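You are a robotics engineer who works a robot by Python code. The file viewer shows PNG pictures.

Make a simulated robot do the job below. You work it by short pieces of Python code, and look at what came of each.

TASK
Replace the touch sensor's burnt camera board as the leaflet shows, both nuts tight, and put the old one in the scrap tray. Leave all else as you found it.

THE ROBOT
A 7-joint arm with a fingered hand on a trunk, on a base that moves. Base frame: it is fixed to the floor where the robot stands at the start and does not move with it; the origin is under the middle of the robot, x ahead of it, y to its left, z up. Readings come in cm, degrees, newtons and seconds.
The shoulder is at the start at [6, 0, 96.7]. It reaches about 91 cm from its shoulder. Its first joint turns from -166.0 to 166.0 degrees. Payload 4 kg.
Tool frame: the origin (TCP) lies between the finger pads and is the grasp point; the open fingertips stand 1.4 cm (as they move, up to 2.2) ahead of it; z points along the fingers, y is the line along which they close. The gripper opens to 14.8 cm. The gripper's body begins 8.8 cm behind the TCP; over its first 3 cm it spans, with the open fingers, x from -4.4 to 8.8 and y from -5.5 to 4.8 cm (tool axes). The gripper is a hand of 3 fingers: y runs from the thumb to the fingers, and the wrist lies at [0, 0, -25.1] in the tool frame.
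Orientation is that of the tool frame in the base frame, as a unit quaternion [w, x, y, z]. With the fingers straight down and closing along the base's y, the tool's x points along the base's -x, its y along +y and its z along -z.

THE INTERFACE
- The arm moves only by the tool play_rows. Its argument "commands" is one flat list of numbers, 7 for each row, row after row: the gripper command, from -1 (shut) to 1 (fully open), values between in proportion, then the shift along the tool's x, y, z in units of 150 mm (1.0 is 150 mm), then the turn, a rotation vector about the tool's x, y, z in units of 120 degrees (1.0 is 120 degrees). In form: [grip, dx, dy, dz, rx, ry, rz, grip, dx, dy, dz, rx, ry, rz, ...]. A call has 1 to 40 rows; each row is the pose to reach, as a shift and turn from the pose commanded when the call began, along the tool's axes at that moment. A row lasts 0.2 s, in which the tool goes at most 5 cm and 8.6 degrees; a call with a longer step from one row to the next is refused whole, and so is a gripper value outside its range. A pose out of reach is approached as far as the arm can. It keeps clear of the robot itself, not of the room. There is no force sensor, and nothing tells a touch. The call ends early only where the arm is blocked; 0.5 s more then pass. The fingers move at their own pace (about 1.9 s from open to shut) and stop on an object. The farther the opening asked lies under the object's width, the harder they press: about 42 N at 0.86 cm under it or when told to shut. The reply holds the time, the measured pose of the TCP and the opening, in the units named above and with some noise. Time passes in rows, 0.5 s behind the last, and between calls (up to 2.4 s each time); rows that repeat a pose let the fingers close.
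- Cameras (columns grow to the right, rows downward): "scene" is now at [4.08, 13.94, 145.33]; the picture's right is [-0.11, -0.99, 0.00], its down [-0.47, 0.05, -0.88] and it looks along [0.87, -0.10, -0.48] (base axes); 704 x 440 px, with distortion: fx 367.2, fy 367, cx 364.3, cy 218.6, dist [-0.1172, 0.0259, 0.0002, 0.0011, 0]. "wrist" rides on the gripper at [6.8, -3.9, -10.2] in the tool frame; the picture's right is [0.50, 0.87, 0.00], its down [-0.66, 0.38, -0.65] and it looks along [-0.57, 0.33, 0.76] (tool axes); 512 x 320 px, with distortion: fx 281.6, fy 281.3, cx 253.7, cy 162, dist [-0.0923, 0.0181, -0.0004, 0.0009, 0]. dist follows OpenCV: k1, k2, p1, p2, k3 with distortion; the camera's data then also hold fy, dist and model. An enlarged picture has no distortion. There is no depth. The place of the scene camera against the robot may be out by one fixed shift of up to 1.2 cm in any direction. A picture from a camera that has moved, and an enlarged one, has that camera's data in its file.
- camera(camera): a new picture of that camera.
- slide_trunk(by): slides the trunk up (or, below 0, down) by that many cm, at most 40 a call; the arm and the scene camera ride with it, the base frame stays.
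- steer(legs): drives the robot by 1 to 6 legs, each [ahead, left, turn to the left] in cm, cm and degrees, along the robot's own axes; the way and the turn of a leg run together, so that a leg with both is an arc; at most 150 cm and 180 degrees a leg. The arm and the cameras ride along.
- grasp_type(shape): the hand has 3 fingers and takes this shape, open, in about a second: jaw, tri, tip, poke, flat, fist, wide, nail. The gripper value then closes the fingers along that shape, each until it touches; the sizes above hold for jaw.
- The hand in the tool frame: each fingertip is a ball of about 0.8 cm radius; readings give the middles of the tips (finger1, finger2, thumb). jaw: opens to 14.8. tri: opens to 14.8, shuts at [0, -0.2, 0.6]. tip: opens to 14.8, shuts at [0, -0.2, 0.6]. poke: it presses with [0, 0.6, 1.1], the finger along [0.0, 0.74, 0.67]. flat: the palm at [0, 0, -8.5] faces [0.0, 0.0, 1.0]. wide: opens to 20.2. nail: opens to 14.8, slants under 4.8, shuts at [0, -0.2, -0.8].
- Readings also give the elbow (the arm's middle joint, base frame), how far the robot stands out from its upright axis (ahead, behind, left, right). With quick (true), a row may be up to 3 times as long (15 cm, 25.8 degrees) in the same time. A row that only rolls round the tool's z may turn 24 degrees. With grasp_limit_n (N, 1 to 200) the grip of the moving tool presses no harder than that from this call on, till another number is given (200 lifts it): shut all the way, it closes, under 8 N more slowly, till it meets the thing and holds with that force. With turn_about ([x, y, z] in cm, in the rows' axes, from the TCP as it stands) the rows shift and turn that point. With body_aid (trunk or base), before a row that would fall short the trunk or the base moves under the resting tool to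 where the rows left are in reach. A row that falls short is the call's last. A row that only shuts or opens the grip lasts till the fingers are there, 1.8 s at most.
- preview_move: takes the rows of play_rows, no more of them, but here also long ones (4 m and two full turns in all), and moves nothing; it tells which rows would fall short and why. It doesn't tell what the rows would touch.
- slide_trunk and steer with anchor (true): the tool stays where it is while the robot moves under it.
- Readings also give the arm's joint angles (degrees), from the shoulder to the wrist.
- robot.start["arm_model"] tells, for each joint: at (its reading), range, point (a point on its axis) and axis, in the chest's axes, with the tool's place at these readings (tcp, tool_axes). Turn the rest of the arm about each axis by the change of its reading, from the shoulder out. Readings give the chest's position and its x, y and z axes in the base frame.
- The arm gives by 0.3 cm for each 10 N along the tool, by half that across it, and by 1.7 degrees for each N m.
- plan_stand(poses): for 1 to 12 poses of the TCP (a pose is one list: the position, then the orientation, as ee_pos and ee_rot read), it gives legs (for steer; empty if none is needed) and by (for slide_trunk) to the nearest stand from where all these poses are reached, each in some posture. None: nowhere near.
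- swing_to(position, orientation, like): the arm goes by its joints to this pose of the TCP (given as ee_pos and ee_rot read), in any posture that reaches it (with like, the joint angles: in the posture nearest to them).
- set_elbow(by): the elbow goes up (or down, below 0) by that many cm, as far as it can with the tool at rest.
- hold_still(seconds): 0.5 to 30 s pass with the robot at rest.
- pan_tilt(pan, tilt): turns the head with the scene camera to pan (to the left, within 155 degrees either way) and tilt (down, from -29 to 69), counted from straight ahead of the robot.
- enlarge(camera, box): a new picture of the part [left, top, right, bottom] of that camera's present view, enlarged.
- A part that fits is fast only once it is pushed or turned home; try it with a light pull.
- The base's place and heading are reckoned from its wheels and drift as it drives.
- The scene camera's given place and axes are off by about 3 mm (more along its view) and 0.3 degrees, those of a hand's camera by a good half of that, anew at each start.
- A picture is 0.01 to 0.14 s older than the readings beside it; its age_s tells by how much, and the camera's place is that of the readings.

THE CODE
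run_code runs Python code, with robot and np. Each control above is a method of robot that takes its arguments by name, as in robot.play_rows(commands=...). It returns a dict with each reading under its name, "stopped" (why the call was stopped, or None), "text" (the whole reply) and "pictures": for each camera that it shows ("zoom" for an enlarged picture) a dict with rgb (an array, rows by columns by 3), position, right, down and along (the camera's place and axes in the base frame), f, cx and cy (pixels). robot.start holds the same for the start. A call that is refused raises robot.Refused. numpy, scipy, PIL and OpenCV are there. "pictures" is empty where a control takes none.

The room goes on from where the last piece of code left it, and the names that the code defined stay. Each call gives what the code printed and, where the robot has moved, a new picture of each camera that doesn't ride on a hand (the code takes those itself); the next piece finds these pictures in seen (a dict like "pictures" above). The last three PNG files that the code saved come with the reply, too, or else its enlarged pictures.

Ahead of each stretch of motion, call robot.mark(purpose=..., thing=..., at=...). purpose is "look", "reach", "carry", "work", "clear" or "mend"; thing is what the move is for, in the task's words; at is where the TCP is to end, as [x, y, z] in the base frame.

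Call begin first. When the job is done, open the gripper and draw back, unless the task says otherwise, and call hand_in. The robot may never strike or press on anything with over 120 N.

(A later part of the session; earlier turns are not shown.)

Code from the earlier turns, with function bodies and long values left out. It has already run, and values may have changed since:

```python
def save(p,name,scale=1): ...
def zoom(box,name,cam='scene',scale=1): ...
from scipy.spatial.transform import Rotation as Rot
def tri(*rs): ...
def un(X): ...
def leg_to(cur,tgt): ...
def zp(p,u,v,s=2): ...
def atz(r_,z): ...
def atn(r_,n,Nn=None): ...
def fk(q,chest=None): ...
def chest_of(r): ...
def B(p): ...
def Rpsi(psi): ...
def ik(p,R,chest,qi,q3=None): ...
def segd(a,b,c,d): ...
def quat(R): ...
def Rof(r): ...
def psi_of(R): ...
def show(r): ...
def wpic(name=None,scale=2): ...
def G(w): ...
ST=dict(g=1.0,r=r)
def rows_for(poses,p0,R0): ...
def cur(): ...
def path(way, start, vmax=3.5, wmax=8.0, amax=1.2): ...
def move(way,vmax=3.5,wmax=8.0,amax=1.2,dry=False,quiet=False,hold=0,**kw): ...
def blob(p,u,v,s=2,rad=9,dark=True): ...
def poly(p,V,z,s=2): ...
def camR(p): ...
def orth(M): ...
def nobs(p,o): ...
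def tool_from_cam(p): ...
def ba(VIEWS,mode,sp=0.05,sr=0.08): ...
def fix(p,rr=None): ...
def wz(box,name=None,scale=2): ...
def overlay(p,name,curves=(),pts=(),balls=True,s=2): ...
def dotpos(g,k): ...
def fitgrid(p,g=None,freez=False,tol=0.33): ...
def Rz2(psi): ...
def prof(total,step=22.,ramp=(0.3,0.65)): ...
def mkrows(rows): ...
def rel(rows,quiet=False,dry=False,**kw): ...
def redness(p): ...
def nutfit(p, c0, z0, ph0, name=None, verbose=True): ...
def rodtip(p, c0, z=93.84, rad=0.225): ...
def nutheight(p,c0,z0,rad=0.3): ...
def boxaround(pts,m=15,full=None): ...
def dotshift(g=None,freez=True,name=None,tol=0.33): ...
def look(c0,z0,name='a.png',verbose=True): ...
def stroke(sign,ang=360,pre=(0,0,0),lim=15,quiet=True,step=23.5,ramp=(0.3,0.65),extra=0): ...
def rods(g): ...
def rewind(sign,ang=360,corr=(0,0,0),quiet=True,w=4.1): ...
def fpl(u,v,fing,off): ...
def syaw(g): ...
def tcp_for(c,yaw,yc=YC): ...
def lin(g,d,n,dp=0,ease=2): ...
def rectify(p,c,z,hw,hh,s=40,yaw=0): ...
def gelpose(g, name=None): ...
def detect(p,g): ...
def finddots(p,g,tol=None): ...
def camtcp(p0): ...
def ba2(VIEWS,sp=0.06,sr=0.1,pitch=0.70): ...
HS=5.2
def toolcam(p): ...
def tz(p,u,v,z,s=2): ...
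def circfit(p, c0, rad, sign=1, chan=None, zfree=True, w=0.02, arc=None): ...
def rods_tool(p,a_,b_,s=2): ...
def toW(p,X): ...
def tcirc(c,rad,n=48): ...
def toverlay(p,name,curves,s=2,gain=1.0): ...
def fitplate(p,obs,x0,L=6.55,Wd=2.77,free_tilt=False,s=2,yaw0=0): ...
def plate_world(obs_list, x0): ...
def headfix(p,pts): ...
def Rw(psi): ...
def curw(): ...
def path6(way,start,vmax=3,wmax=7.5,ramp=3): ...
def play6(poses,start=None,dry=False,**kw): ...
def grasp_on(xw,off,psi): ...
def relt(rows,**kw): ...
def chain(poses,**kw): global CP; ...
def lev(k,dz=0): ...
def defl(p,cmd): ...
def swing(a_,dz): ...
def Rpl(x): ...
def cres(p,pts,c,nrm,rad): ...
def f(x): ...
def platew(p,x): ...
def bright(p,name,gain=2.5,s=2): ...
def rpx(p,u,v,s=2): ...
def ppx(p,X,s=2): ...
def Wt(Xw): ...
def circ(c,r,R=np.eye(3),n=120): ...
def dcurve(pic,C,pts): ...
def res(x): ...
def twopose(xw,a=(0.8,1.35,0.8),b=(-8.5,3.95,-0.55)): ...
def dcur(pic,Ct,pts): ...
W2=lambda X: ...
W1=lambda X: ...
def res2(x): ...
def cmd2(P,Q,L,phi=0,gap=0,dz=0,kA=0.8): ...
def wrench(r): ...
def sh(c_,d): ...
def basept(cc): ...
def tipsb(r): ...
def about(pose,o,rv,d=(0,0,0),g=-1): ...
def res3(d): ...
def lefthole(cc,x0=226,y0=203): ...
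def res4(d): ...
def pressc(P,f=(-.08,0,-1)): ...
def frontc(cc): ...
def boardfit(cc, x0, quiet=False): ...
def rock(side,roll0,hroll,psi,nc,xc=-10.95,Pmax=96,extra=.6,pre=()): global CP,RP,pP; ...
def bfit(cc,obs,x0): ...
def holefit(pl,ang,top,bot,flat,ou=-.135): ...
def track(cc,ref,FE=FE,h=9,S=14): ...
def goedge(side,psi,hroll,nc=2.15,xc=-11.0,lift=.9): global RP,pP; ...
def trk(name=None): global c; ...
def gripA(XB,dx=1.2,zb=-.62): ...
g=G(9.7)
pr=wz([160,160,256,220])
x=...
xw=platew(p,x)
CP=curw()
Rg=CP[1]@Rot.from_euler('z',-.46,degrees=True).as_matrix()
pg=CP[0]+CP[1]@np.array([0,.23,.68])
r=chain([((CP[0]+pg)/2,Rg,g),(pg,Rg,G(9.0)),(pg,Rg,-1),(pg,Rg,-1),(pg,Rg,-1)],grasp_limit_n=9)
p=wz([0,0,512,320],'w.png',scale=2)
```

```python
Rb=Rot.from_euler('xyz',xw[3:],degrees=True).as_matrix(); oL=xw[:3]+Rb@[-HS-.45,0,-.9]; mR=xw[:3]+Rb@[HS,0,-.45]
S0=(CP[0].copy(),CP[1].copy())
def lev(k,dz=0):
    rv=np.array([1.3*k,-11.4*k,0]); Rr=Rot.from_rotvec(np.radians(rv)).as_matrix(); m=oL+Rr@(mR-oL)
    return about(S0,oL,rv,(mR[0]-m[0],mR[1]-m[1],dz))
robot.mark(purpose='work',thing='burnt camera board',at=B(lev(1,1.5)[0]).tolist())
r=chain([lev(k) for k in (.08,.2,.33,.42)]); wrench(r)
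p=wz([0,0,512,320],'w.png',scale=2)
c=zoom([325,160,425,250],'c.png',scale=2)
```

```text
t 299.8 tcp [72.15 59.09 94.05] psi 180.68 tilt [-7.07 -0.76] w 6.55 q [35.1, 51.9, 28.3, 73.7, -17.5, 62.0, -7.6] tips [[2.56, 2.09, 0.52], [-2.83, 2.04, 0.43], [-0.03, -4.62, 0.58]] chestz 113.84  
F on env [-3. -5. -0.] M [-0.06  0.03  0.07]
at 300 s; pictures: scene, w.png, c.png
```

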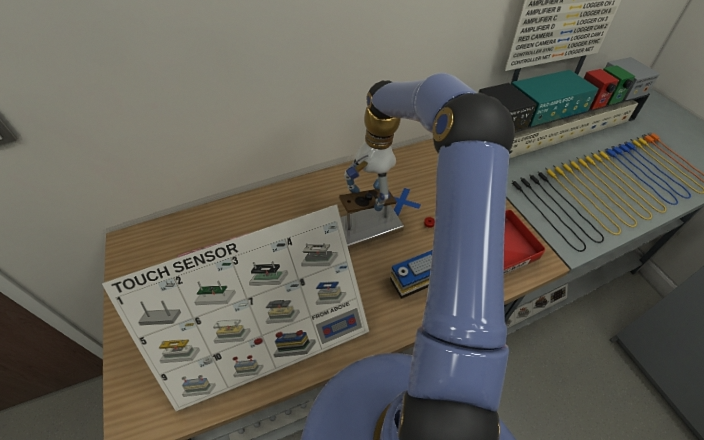

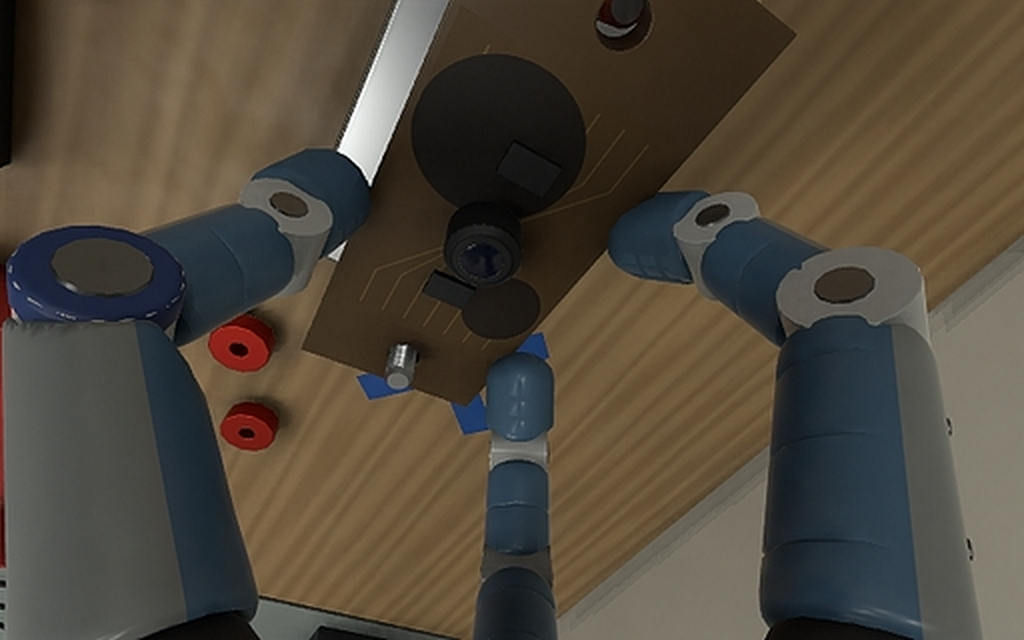

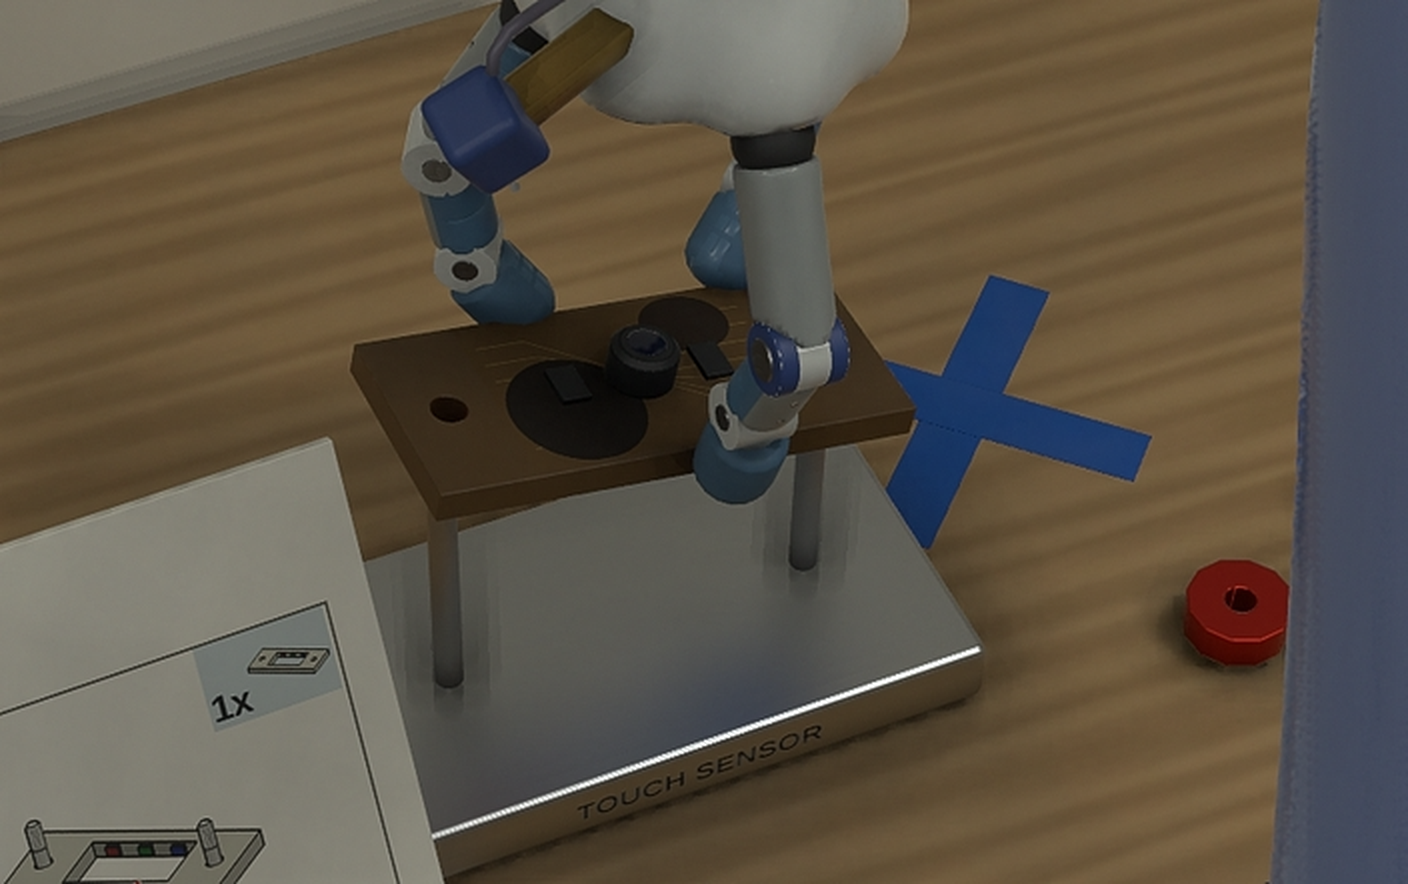

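```python
cg=xw[:3]+Rb@np.array([1.1,0,-.45])
S1=about(S0,cg,(0,3.0,0),(0,0,-.25),G(9.0))
robot.mark(purpose='mend',thing='burnt camera board',at=B(S1[0]).tolist())
ps=[(CP[0],CP[1],G(9.0))]+path6([S1],(CP[0],CP[1],G(9.0)),vmax=.5,wmax=3.5,ramp=2)+[(S1[0],S1[1],G(7.2))]*3
r=chain(ps,grasp_limit_n=200); wrench(r)
p=wz([0,0,512,320],'w.png',scale=2)
c=zoom([325,160,425,250],'c.png',scale=2)
hR=xw[:3]+Rb@[HS,0,0]; tipsb(r)
```

```text
t 303.7 tcp [71.99 59.11 93.29] psi 180.50 tilt [-14.98  -1.28] w 6.29 q [39.0, 56.4, 31.4, 69.1, -12.9, 65.8, -13.2] tips [[2.29, 2.21, 0.38], [-2.33, 2.23, 0.34], [0.01, -4.52, 0.55]] chestz 113.85  
F on env [15. -6. -5.] M [-0.05 -0.13  0.14]
  tips board frame [[-6.59, 3.48, -0.4], [-1.98, 3.5, -0.67], [-4.34, -3.25, -0.75]]
at 304 s; pictures: scene, w.png, c.png
```

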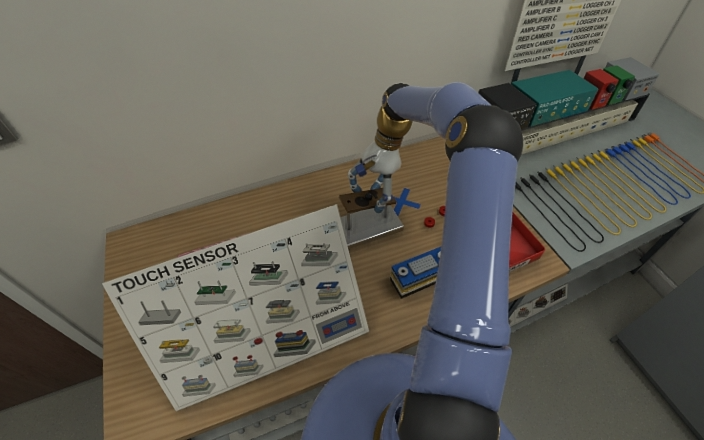

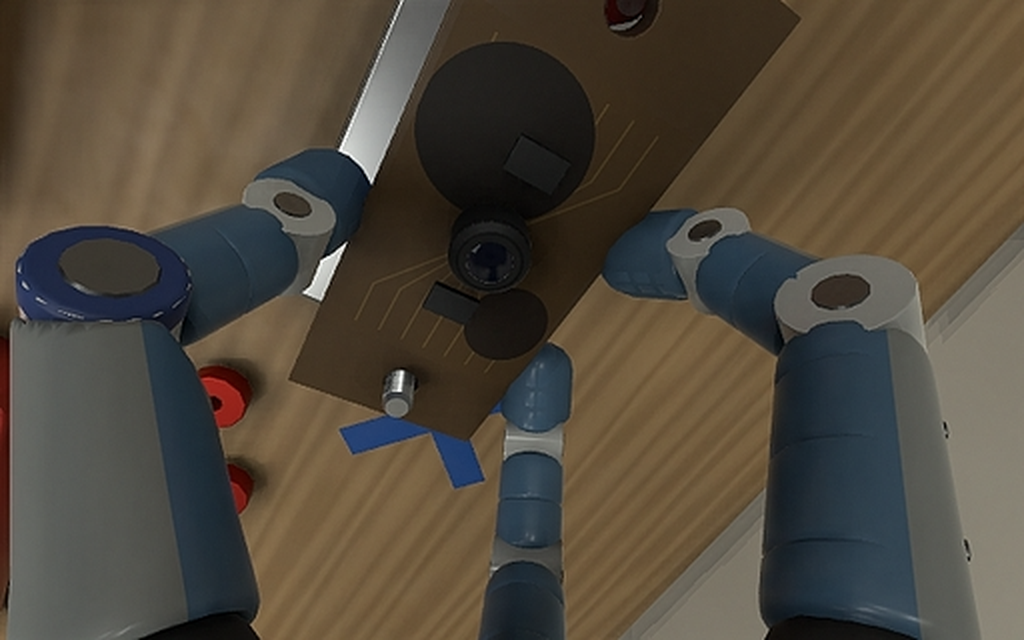

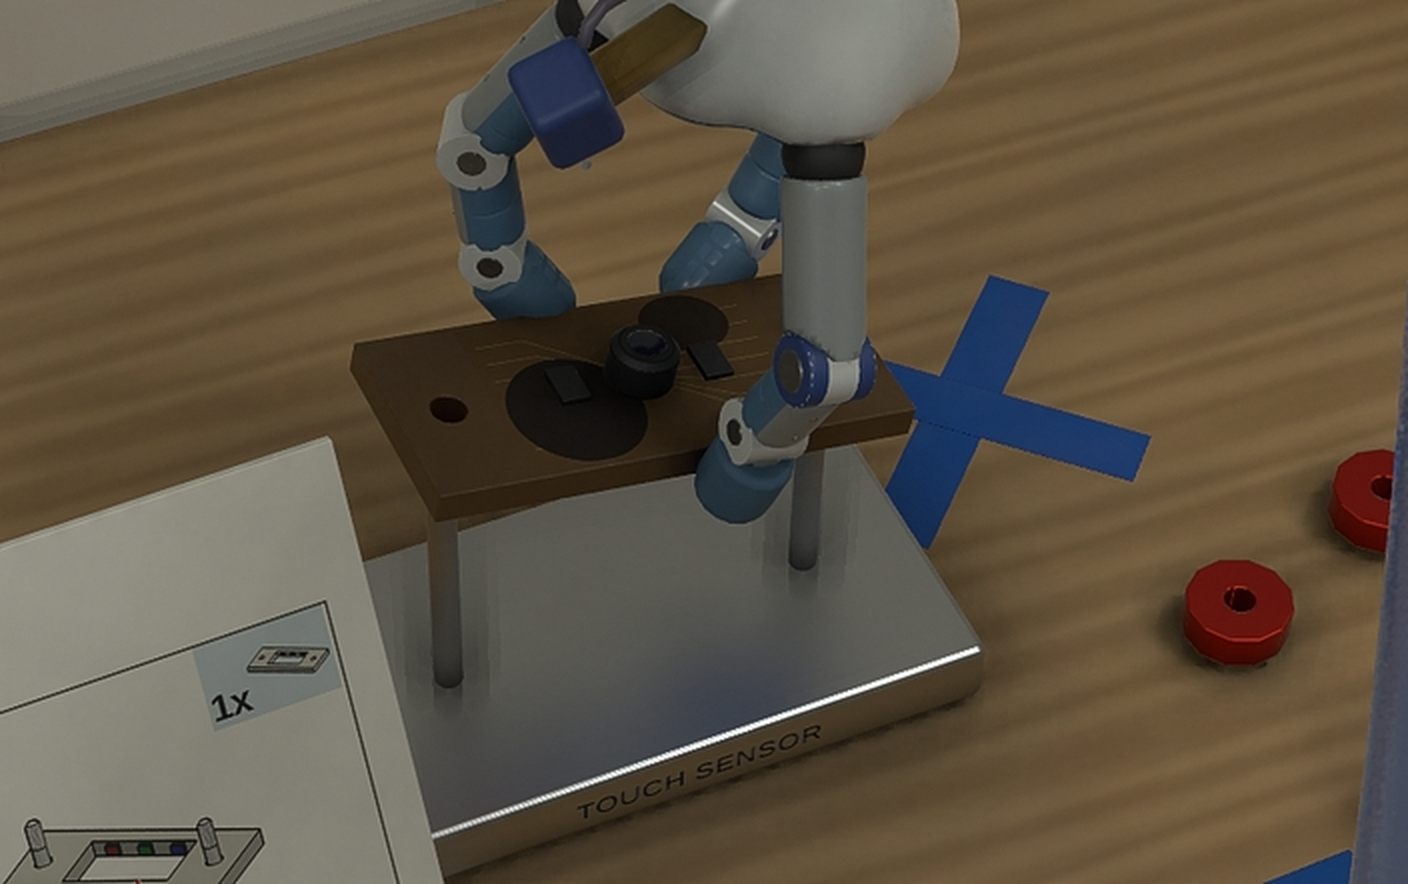

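```python
S1=(CP[0].copy(),CP[1].copy()); cg=hR+Rb@np.array([-5.0,0,-.45]); ax=Rb[:,0]
def wig(roll,pitch,dz=0,g=G(7.2)):
    a=about(S1,cg,ax*roll,g=g); return about(a,cg,(0,pitch,0),(0,0,dz),g)
robot.mark(purpose='mend',thing='burnt camera board',at=B(wig(0,-4)[0]).tolist())
cref=c; FE={'FR':(913,408),'FL':(440,496),'BL':(356,346),'foot':(803,563),'lens':(646,340)}
def trk2(name=None):
    global c
    c=robot.enlarge(camera='scene',box=[325,160,425,250])['pictures']['zoom']; o=track(c,cref,FE,S=22)
    if name: save(c,name,2)
    print({k:(v-o['foot']).round(1).tolist() for k,v in o.items() if k!='foot'})
r=chain([wig(*a) for a in [(2,-1),(5,-2),(7.5,-2.5)]]); wrench(r); trk2()
r=chain([wig(*a) for a in [(4,-3),(0,-3.3),(-4,-3.6),(-6.5,-4)]]); wrench(r); trk2('c.png'); tipsb(r)
p=wz([0,0,512,320],'w.png',scale=2)
```

```text
t 304.8 tcp [72.23 58.93 93.57] psi 180.89 tilt [-12.63   5.98] w 6.98 q [42.1, 50.8, 32.1, 80.2, -13.0, 53.2, -12.8] tips [[3.3, 2.35, 0.56], [-3.43, 2.33, 0.56], [-0.04, -4.65, 0.69]] chestz 113.84  
F on env [ 2.  3. -6.] M [ 0.08 -0.18  0.16]
{'FR': [-0.4, 0.9], 'FL': [-0.2, 1.4], 'BL': [0.2, -0.9], 'lens': [0.6, 0.7]}
t 306.0 tcp [72.12 59.1  93.11] psi 180.03 tilt [-10.89  -7.71] w 7.09 q [33.0, 59.3, 27.6, 61.1, -15.5, 74.4, -10.5] tips [[3.36, 2.26, 0.49], [-3.51, 2.3, 0.62], [-0.04, -4.65, 0.69]] chestz 113.85  
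F on env [ 5. -4.  1.] M [-0.07 -0.07  0.17]
{'FR': [0.4, -1.0], 'FL': [-0.3, -1.2], 'BL': [-0.2, 0.6], 'lens': [-0.9, -0.9]}
  tips board frame [[-7.46, 3.49, -1.09], [-0.59, 3.44, -1.18], [-4.13, -3.44, -0.52]]
at 306 s; pictures: scene, c.png, w.png
```

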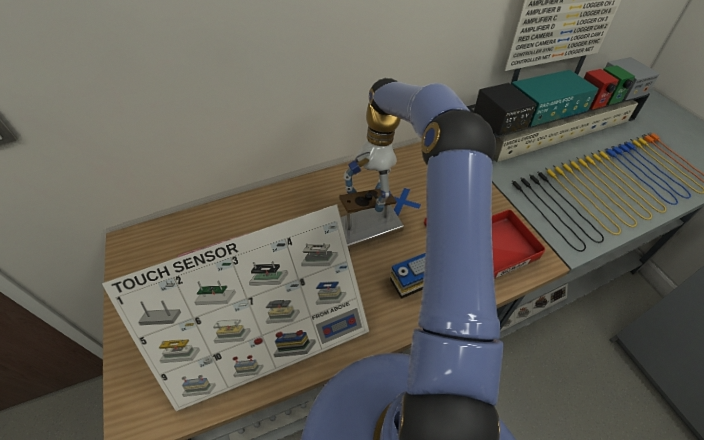

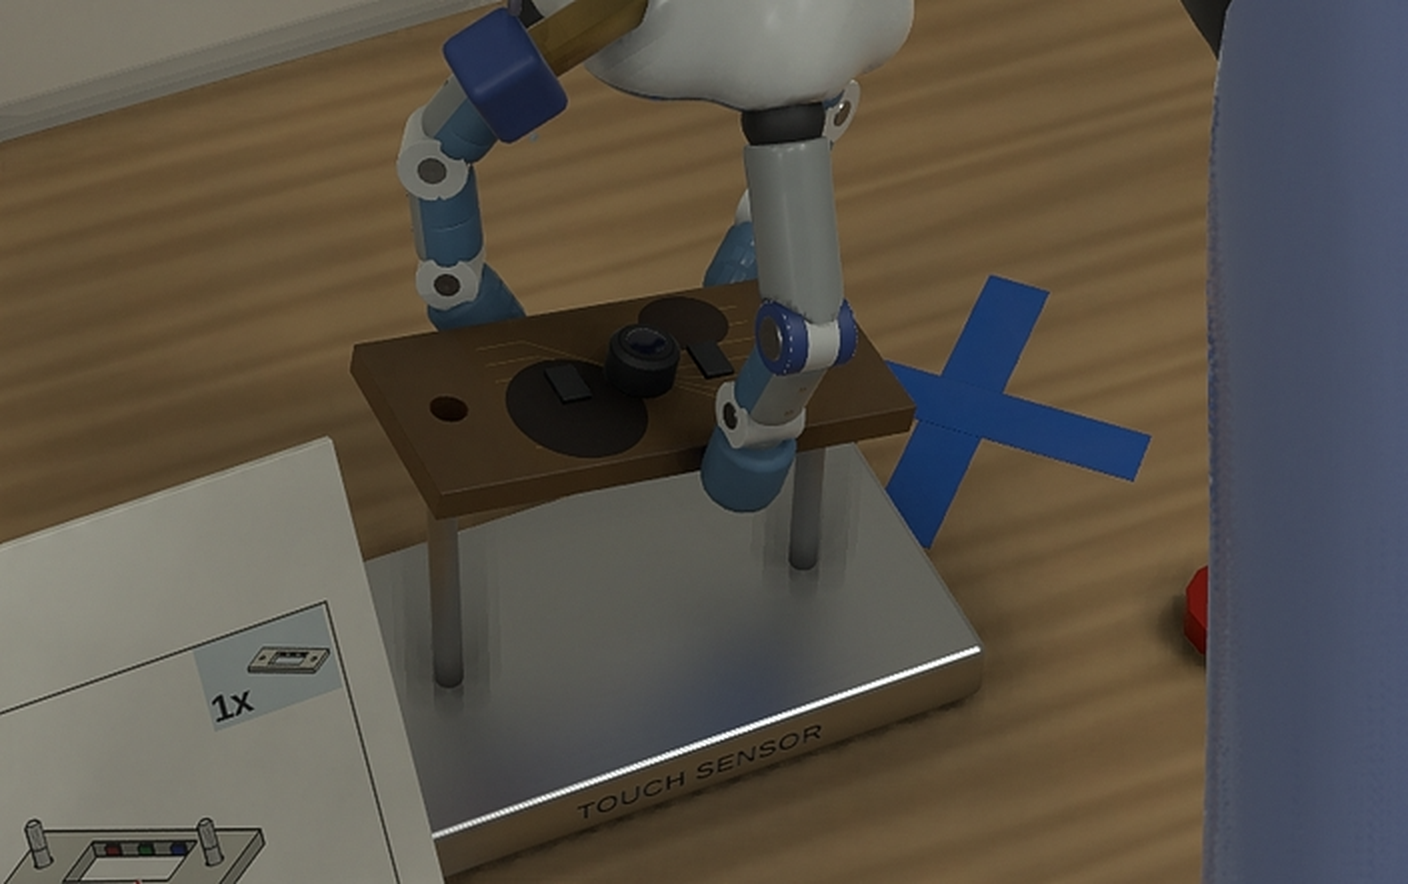

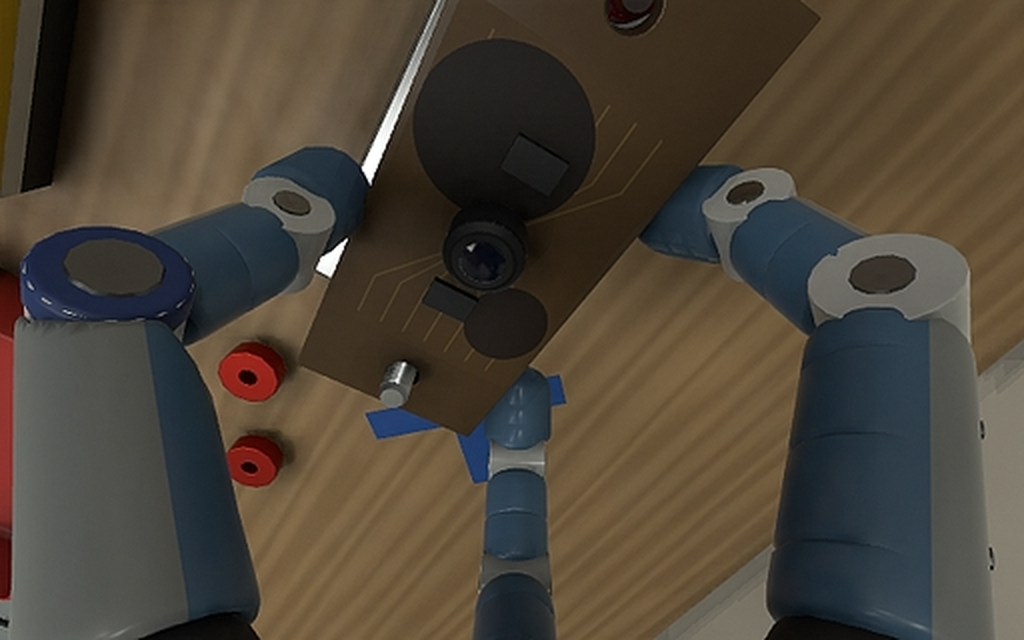

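```python
cg=hR+Rb@np.array([-4.6,0,-.45])
ps=[wig(-3,-2.5,g=G(8.0)),wig(0,-.5,g=G(8.0)),wig(0,0,g=G(8.0))]+[wig(0,0,g=-1)]*3
r=chain(ps,grasp_limit_n=20); wrench(r); tipsb(r); trk2()
r=chain([wig(0,a,g=-1) for a in (-1,-2.5,-4)]); wrench(r); tipsb(r); trk2('c.png')
p=wz([0,0,512,320],'w.png',scale=2)
```

```text
t 308.0 tcp [72.14 59.05 93.26] psi 180.91 tilt [-14.92  -1.43] w 7.39 q [39.4, 56.9, 32.6, 68.7, -14.2, 66.3, -12.6] tips [[3.54, 2.24, 0.53], [-3.83, 2.33, 0.61], [0.03, -4.83, 0.61]] chestz 113.86  
F on env [ 5. -1. -3.] M [-0.02 -0.1  -0.11]
  tips board frame [[-7.72, 3.42, -0.48], [-0.37, 3.56, -1.04], [-4.18, -3.63, -0.8]]
{'FR': [0.1, -0.3], 'FL': [-0.1, -0.3], 'BL': [0.1, 0.0], 'lens': [0.5, -0.1]}
t 309.1 tcp [72.12 59.01 93.31] psi 180.56 tilt [-10.97  -1.58] w 7.26 q [37.3, 55.0, 30.7, 70.6, -16.2, 64.5, -9.9] tips [[3.2, 2.2, 0.62], [-3.81, 2.29, 0.57], [0.03, -4.83, 0.61]] chestz 113.86  
F on env [ 6.  1. -3.] M [ 0.11 -0.06  0.07]
  tips board frame [[-7.36, 3.37, -0.78], [-0.35, 3.45, -0.69], [-4.2, -3.66, -0.75]]
{'FR': [0.0, -0.3], 'FL': [-0.2, -0.2], 'BL': [-0.0, 0.2], 'lens': [-0.3, -0.3]}
at 309 s; pictures: scene, c.png, w.png
```

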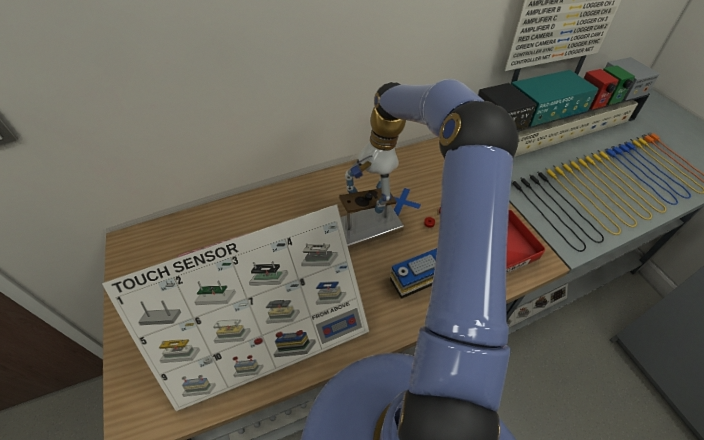

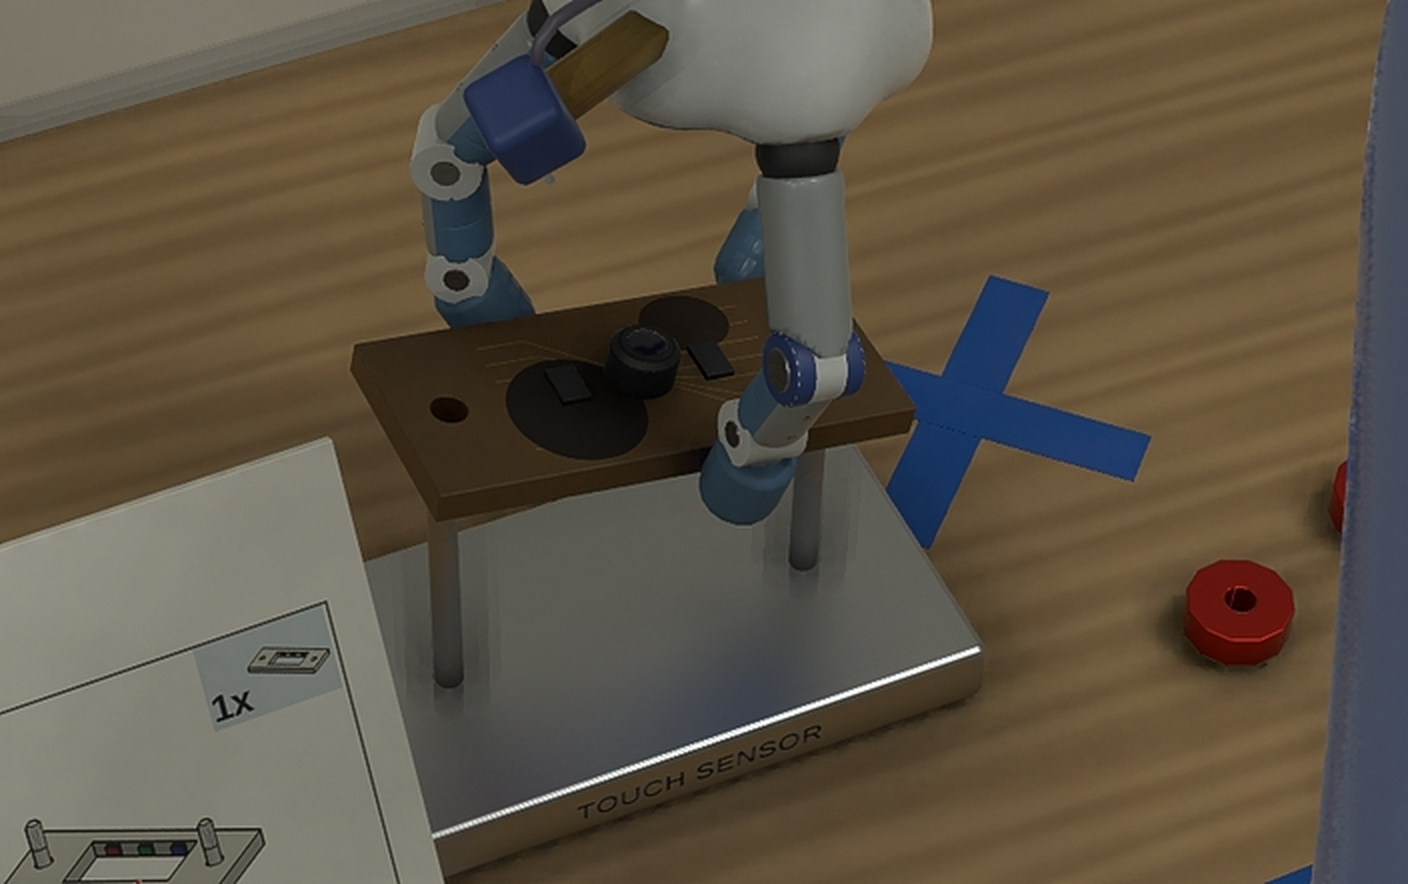

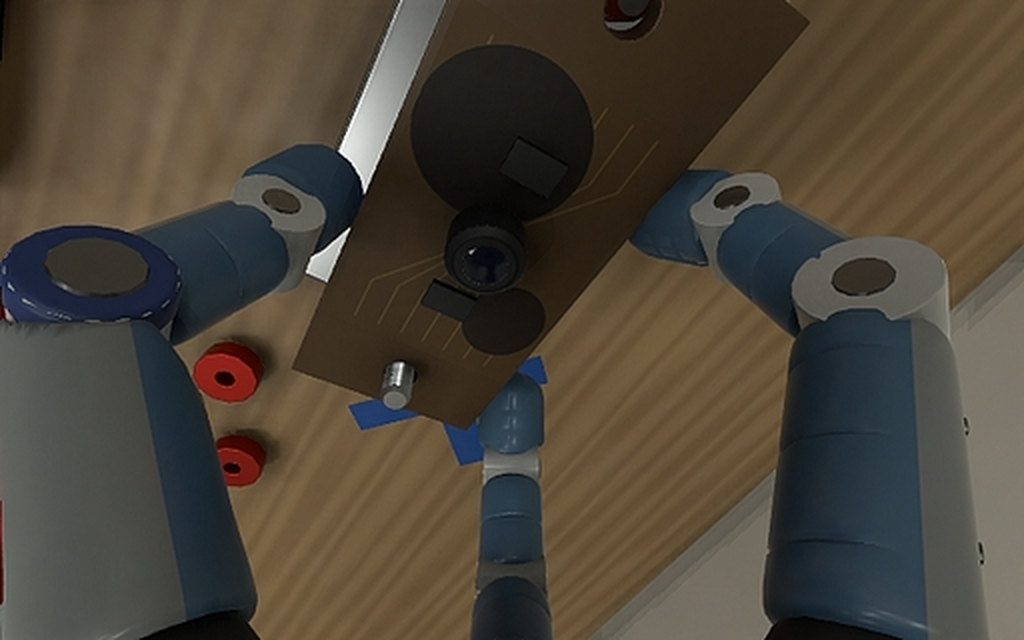

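```python
for i in range(2):
    r=robot.hold_still(seconds=1.0); ST['r']=r; print(r['time_s'],r['grip_width'],r['fingertips']); wrench(r); tipsb(r)
trk2('c.png')
```

```text
310.1 6.17 [[1.9, 1.97, 0.29], [-2.22, 2.06, 0.27], [0.07, -4.59, 0.57]]
F on env [ 8. -2. -1.] M [ 0.16 -0.03  0.  ]
  tips board frame [[-6.08, 3.18, -0.53], [-1.96, 3.27, -0.48], [-4.25, -3.38, -0.77]]
311.1 6.18 [[1.97, 1.94, 0.38], [-2.33, 1.92, 0.38], [0.07, -4.59, 0.57]]
F on env [  4. -17.  -3.] M [ 0.16 -0.02 -0.03]
  tips board frame [[-6.1, 3.38, -0.52], [-1.8, 3.36, -0.49], [-4.19, -3.15, -0.67]]
{'FR': [0.0, 0.1], 'FL': [-0.2, 0.7], 'BL': [0.0, -0.1], 'lens': [-0.6, -0.2]}
at 311 s; pictures: scene, c.png
```

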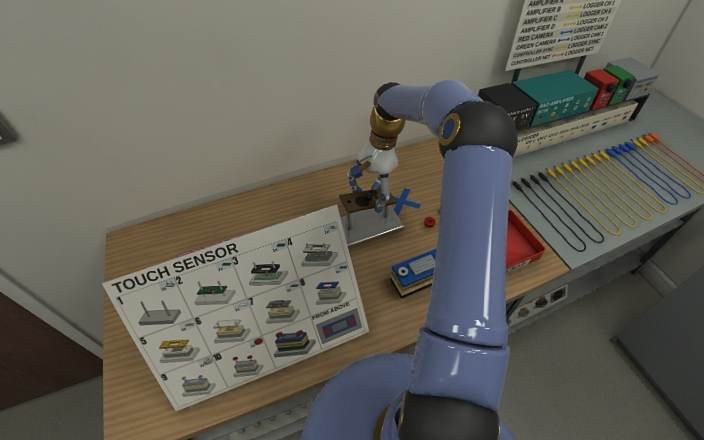

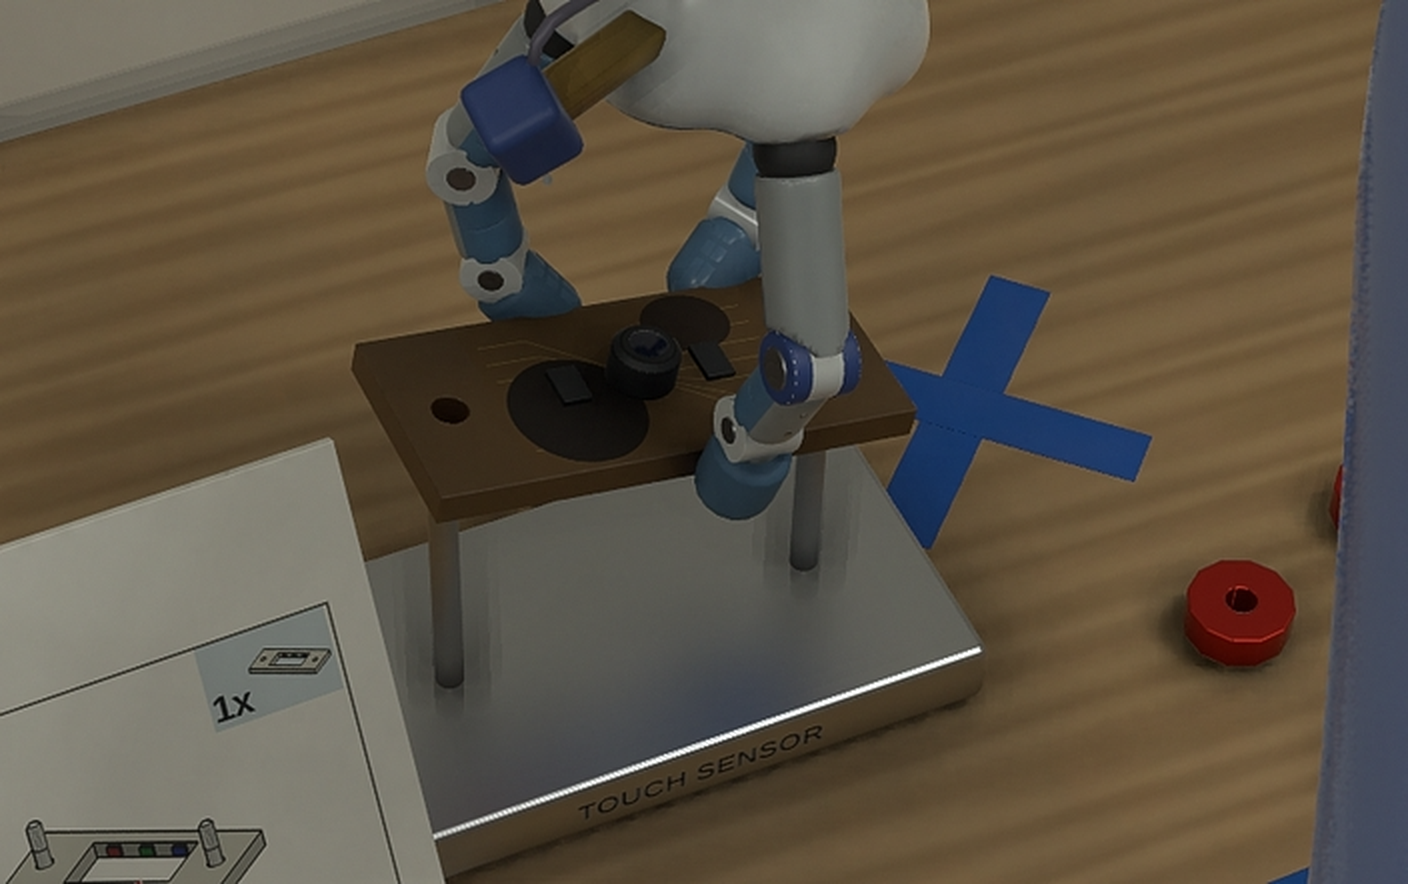

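```python
S1=(S1[0]+[0,.15,0],S1[1])
r=chain([wig(*a,g=-1) for a in [(0,-4.5),(2.5,-5.2),(5.5,-5.8),(7.5,-6.3)]]); wrench(r); tipsb(r); trk2()
r=chain([wig(*a,g=-1) for a in [(4.5,-6.8),(1,-7.3),(-2.5,-7.7),(-5,-8)]]); wrench(r); tipsb(r); trk2('c.png')
p=wz([0,0,512,320],'w.png',scale=2)
```

```text
t 312.5 tcp [72.08 59.29 93.43] psi 181.08 tilt [-8.85  6.05] w 6.25 q [40.2, 49.6, 31.4, 81.4, -16.6, 51.6, -9.3] tips [[1.98, 1.8, 0.43], [-2.45, 1.82, 0.38], [0.04, -4.78, 0.55]] chestz 113.86  
F on env [  9. -10.  -1.] M [ 0.01 -0.13  0.05]
  tips board frame [[-6.2, 3.27, -0.3], [-1.78, 3.31, -0.05], [-4.18, -3.22, -1.2]]
{'FR': [-1.9, 5.6], 'FL': [-0.4, 6.4], 'BL': [1.3, -3.1], 'lens': [-0.3, 2.2]}
t 313.6 tcp [72.02 59.35 93.14] psi 180.54 tilt [-6.97 -6.1 ] w 6.27 q [32.2, 56.9, 27.5, 65.0, -18.5, 70.4, -7.6] tips [[1.94, 1.82, 0.38], [-2.44, 1.7, 0.44], [0.04, -4.78, 0.55]] chestz 113.85  
F on env [ 11. -11.   1.] M [-0.19 -0.08 -0.07]
  tips board frame [[-6.11, 3.3, -0.99], [-1.74, 3.16, -0.71], [-4.27, -3.3, -0.48]]
{'FR': [1.0, -1.0], 'FL': [-1.0, -2.8], 'BL': [-0.2, 1.6], 'lens': [-1.1, -1.1]}
at 314 s; pictures: scene, c.png, w.png
```

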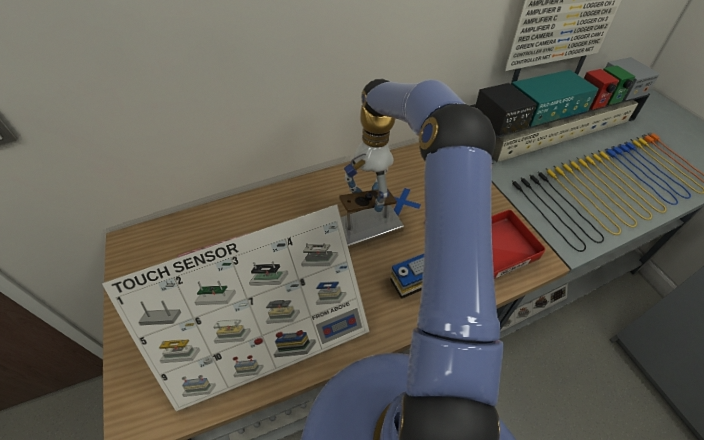

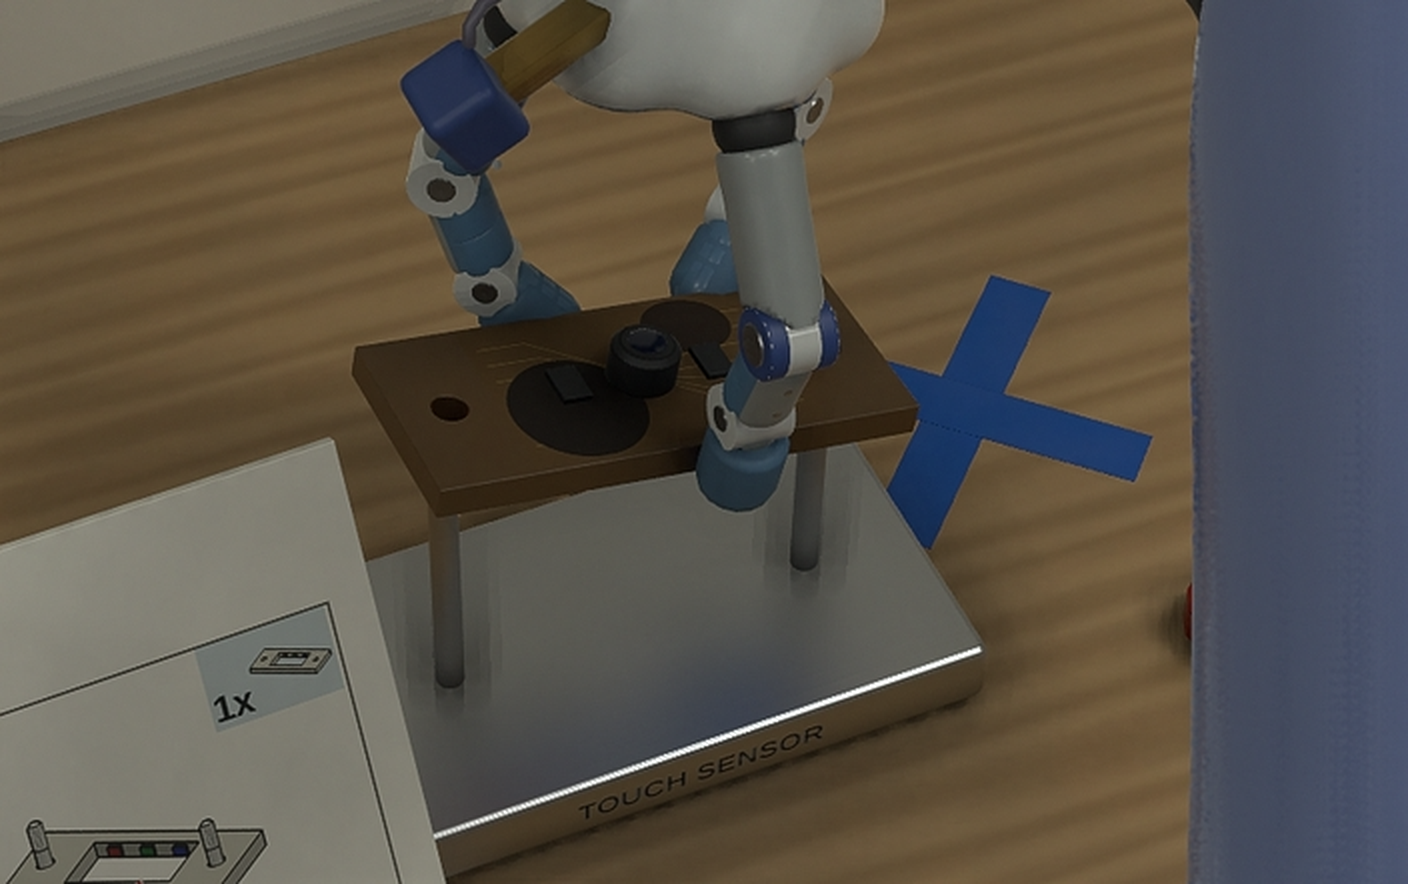

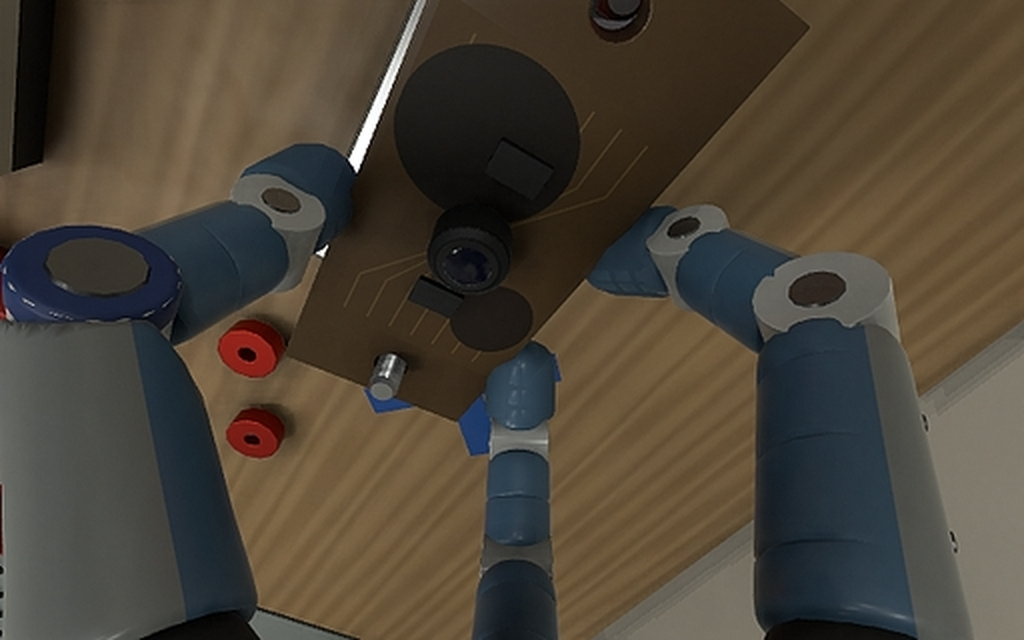

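```python
S2=wig(0,-8,g=-1)[:2]; o2=hR+Rb@np.array([-5.6,0,-.45])
r=chain([wig(-2.5,-8,g=-1)]+[(*S2,-1)]*5,grasp_limit_n=36); wrench(r); tipsb(r); trk2()
r=chain([about(S2,o2,(0,a,0),d) for a,d in [(-1,(-.05,.1,0)),(-2,(-.1,.2,0)),(-3,(-.15,.1,.02)),(-4,(-.2,0,.04))]]); wrench(r); tipsb(r); trk2('c.png')
p=wz([0,0,512,320],'w.png',scale=2)
```

```text
t 314.8 tcp [72.04 59.38 93.22] psi 180.62 tilt [-6.94 -1.62] w 6.15 q [34.5, 53.6, 28.2, 71.9, -18.1, 63.0, -7.5] tips [[1.75, 1.65, 0.34], [-2.17, 1.73, 0.41], [0.04, -4.78, 0.55]] chestz 113.84  
F on env [ 10. -14.   2.] M [ 0.12 -0.02  0.03]
  tips board frame [[-5.94, 3.19, -0.72], [-2.03, 3.26, -0.48], [-4.23, -3.24, -0.77]]
{'FR': [0.5, 0.9], 'FL': [-0.7, 0.9], 'BL': [0.4, -0.4], 'lens': [-0.9, -0.0]}
t 316.0 tcp [72.1  59.48 93.25] psi 180.95 tilt [-3.47 -1.36] w 6.15 q [32.4, 52.0, 26.6, 73.9, -20.2, 61.1, -5.0] tips [[1.63, 1.6, 0.31], [-2.24, 1.62, 0.46], [0.04, -4.78, 0.55]] chestz 113.84  
F on env [ -7. -20.   6.] M [-0.04 -0.32 -0.15]
  tips board frame [[-5.74, 3.23, -0.72], [-1.89, 3.26, -0.34], [-4.12, -3.14, -0.74]]
{'FR': [0.4, 1.1], 'FL': [-0.9, 1.5], 'BL': [0.3, -0.5], 'lens': [-1.7, -0.3]}
at 316 s; pictures: scene, c.png, w.png
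```

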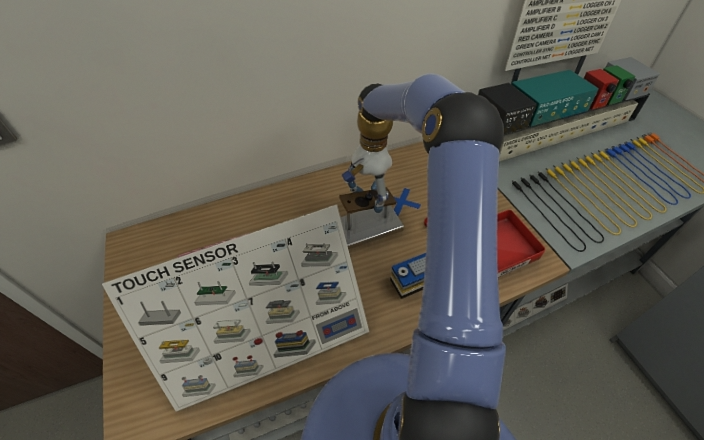

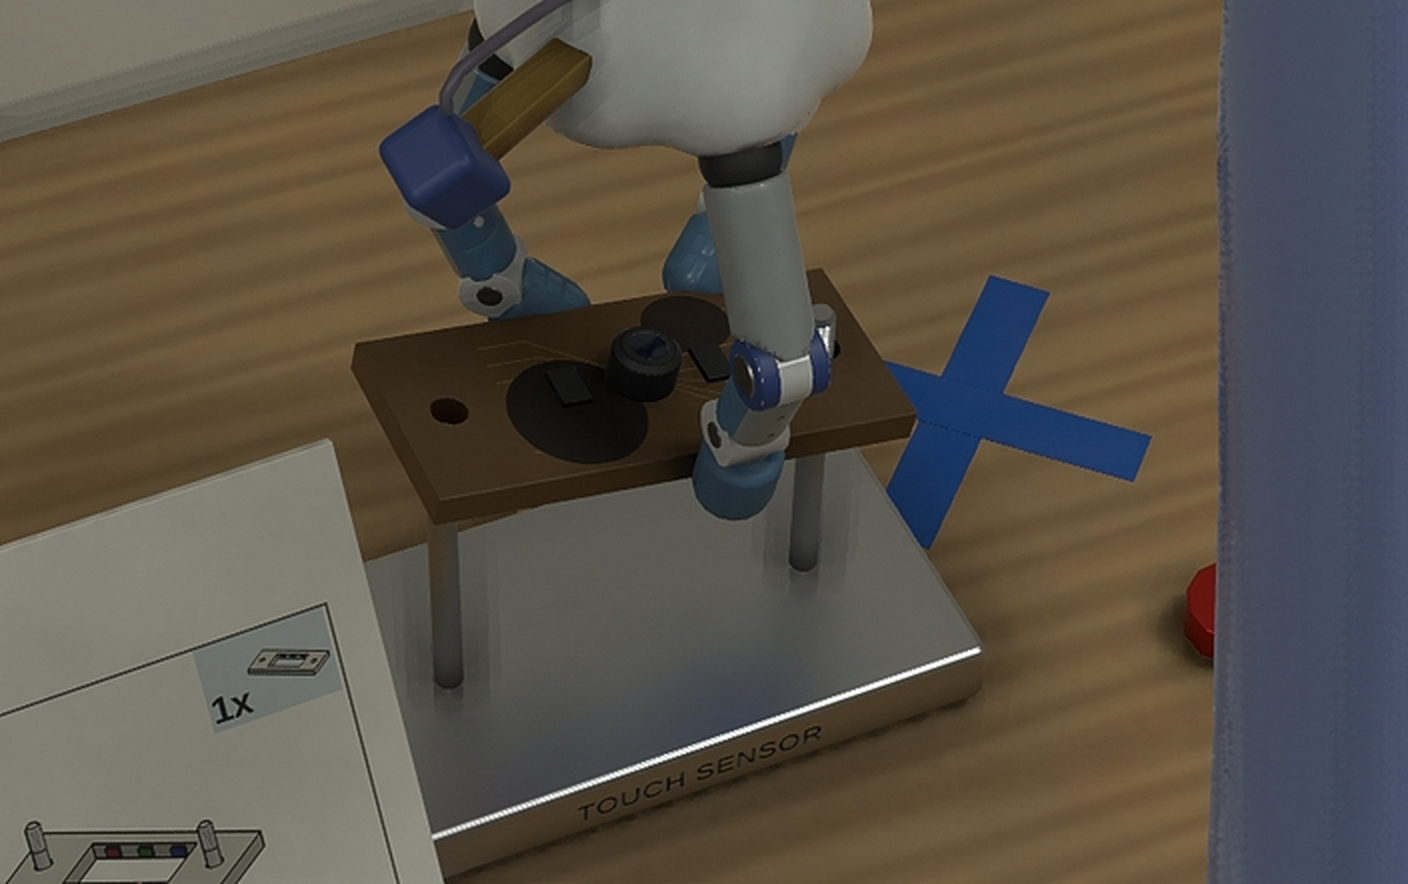

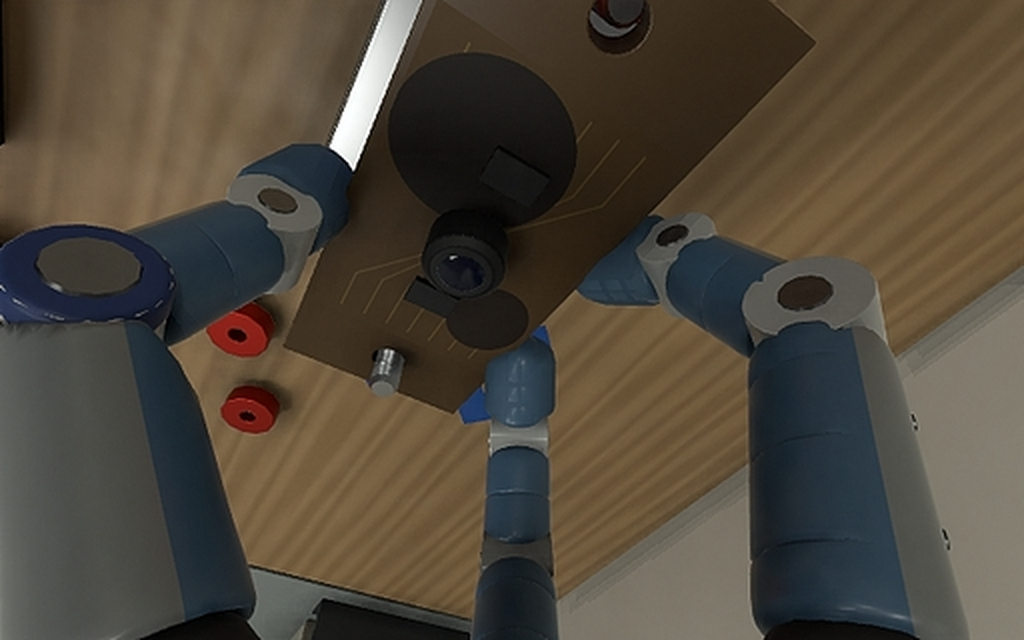

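```python
pr=wz([160,160,228,202]); bright(pr,'b.png',2)
pl=wz([275,0,343,42]); bright(pl,'a.png',3)
```

```text
at 316 s; pictures: b.png, a.png
```

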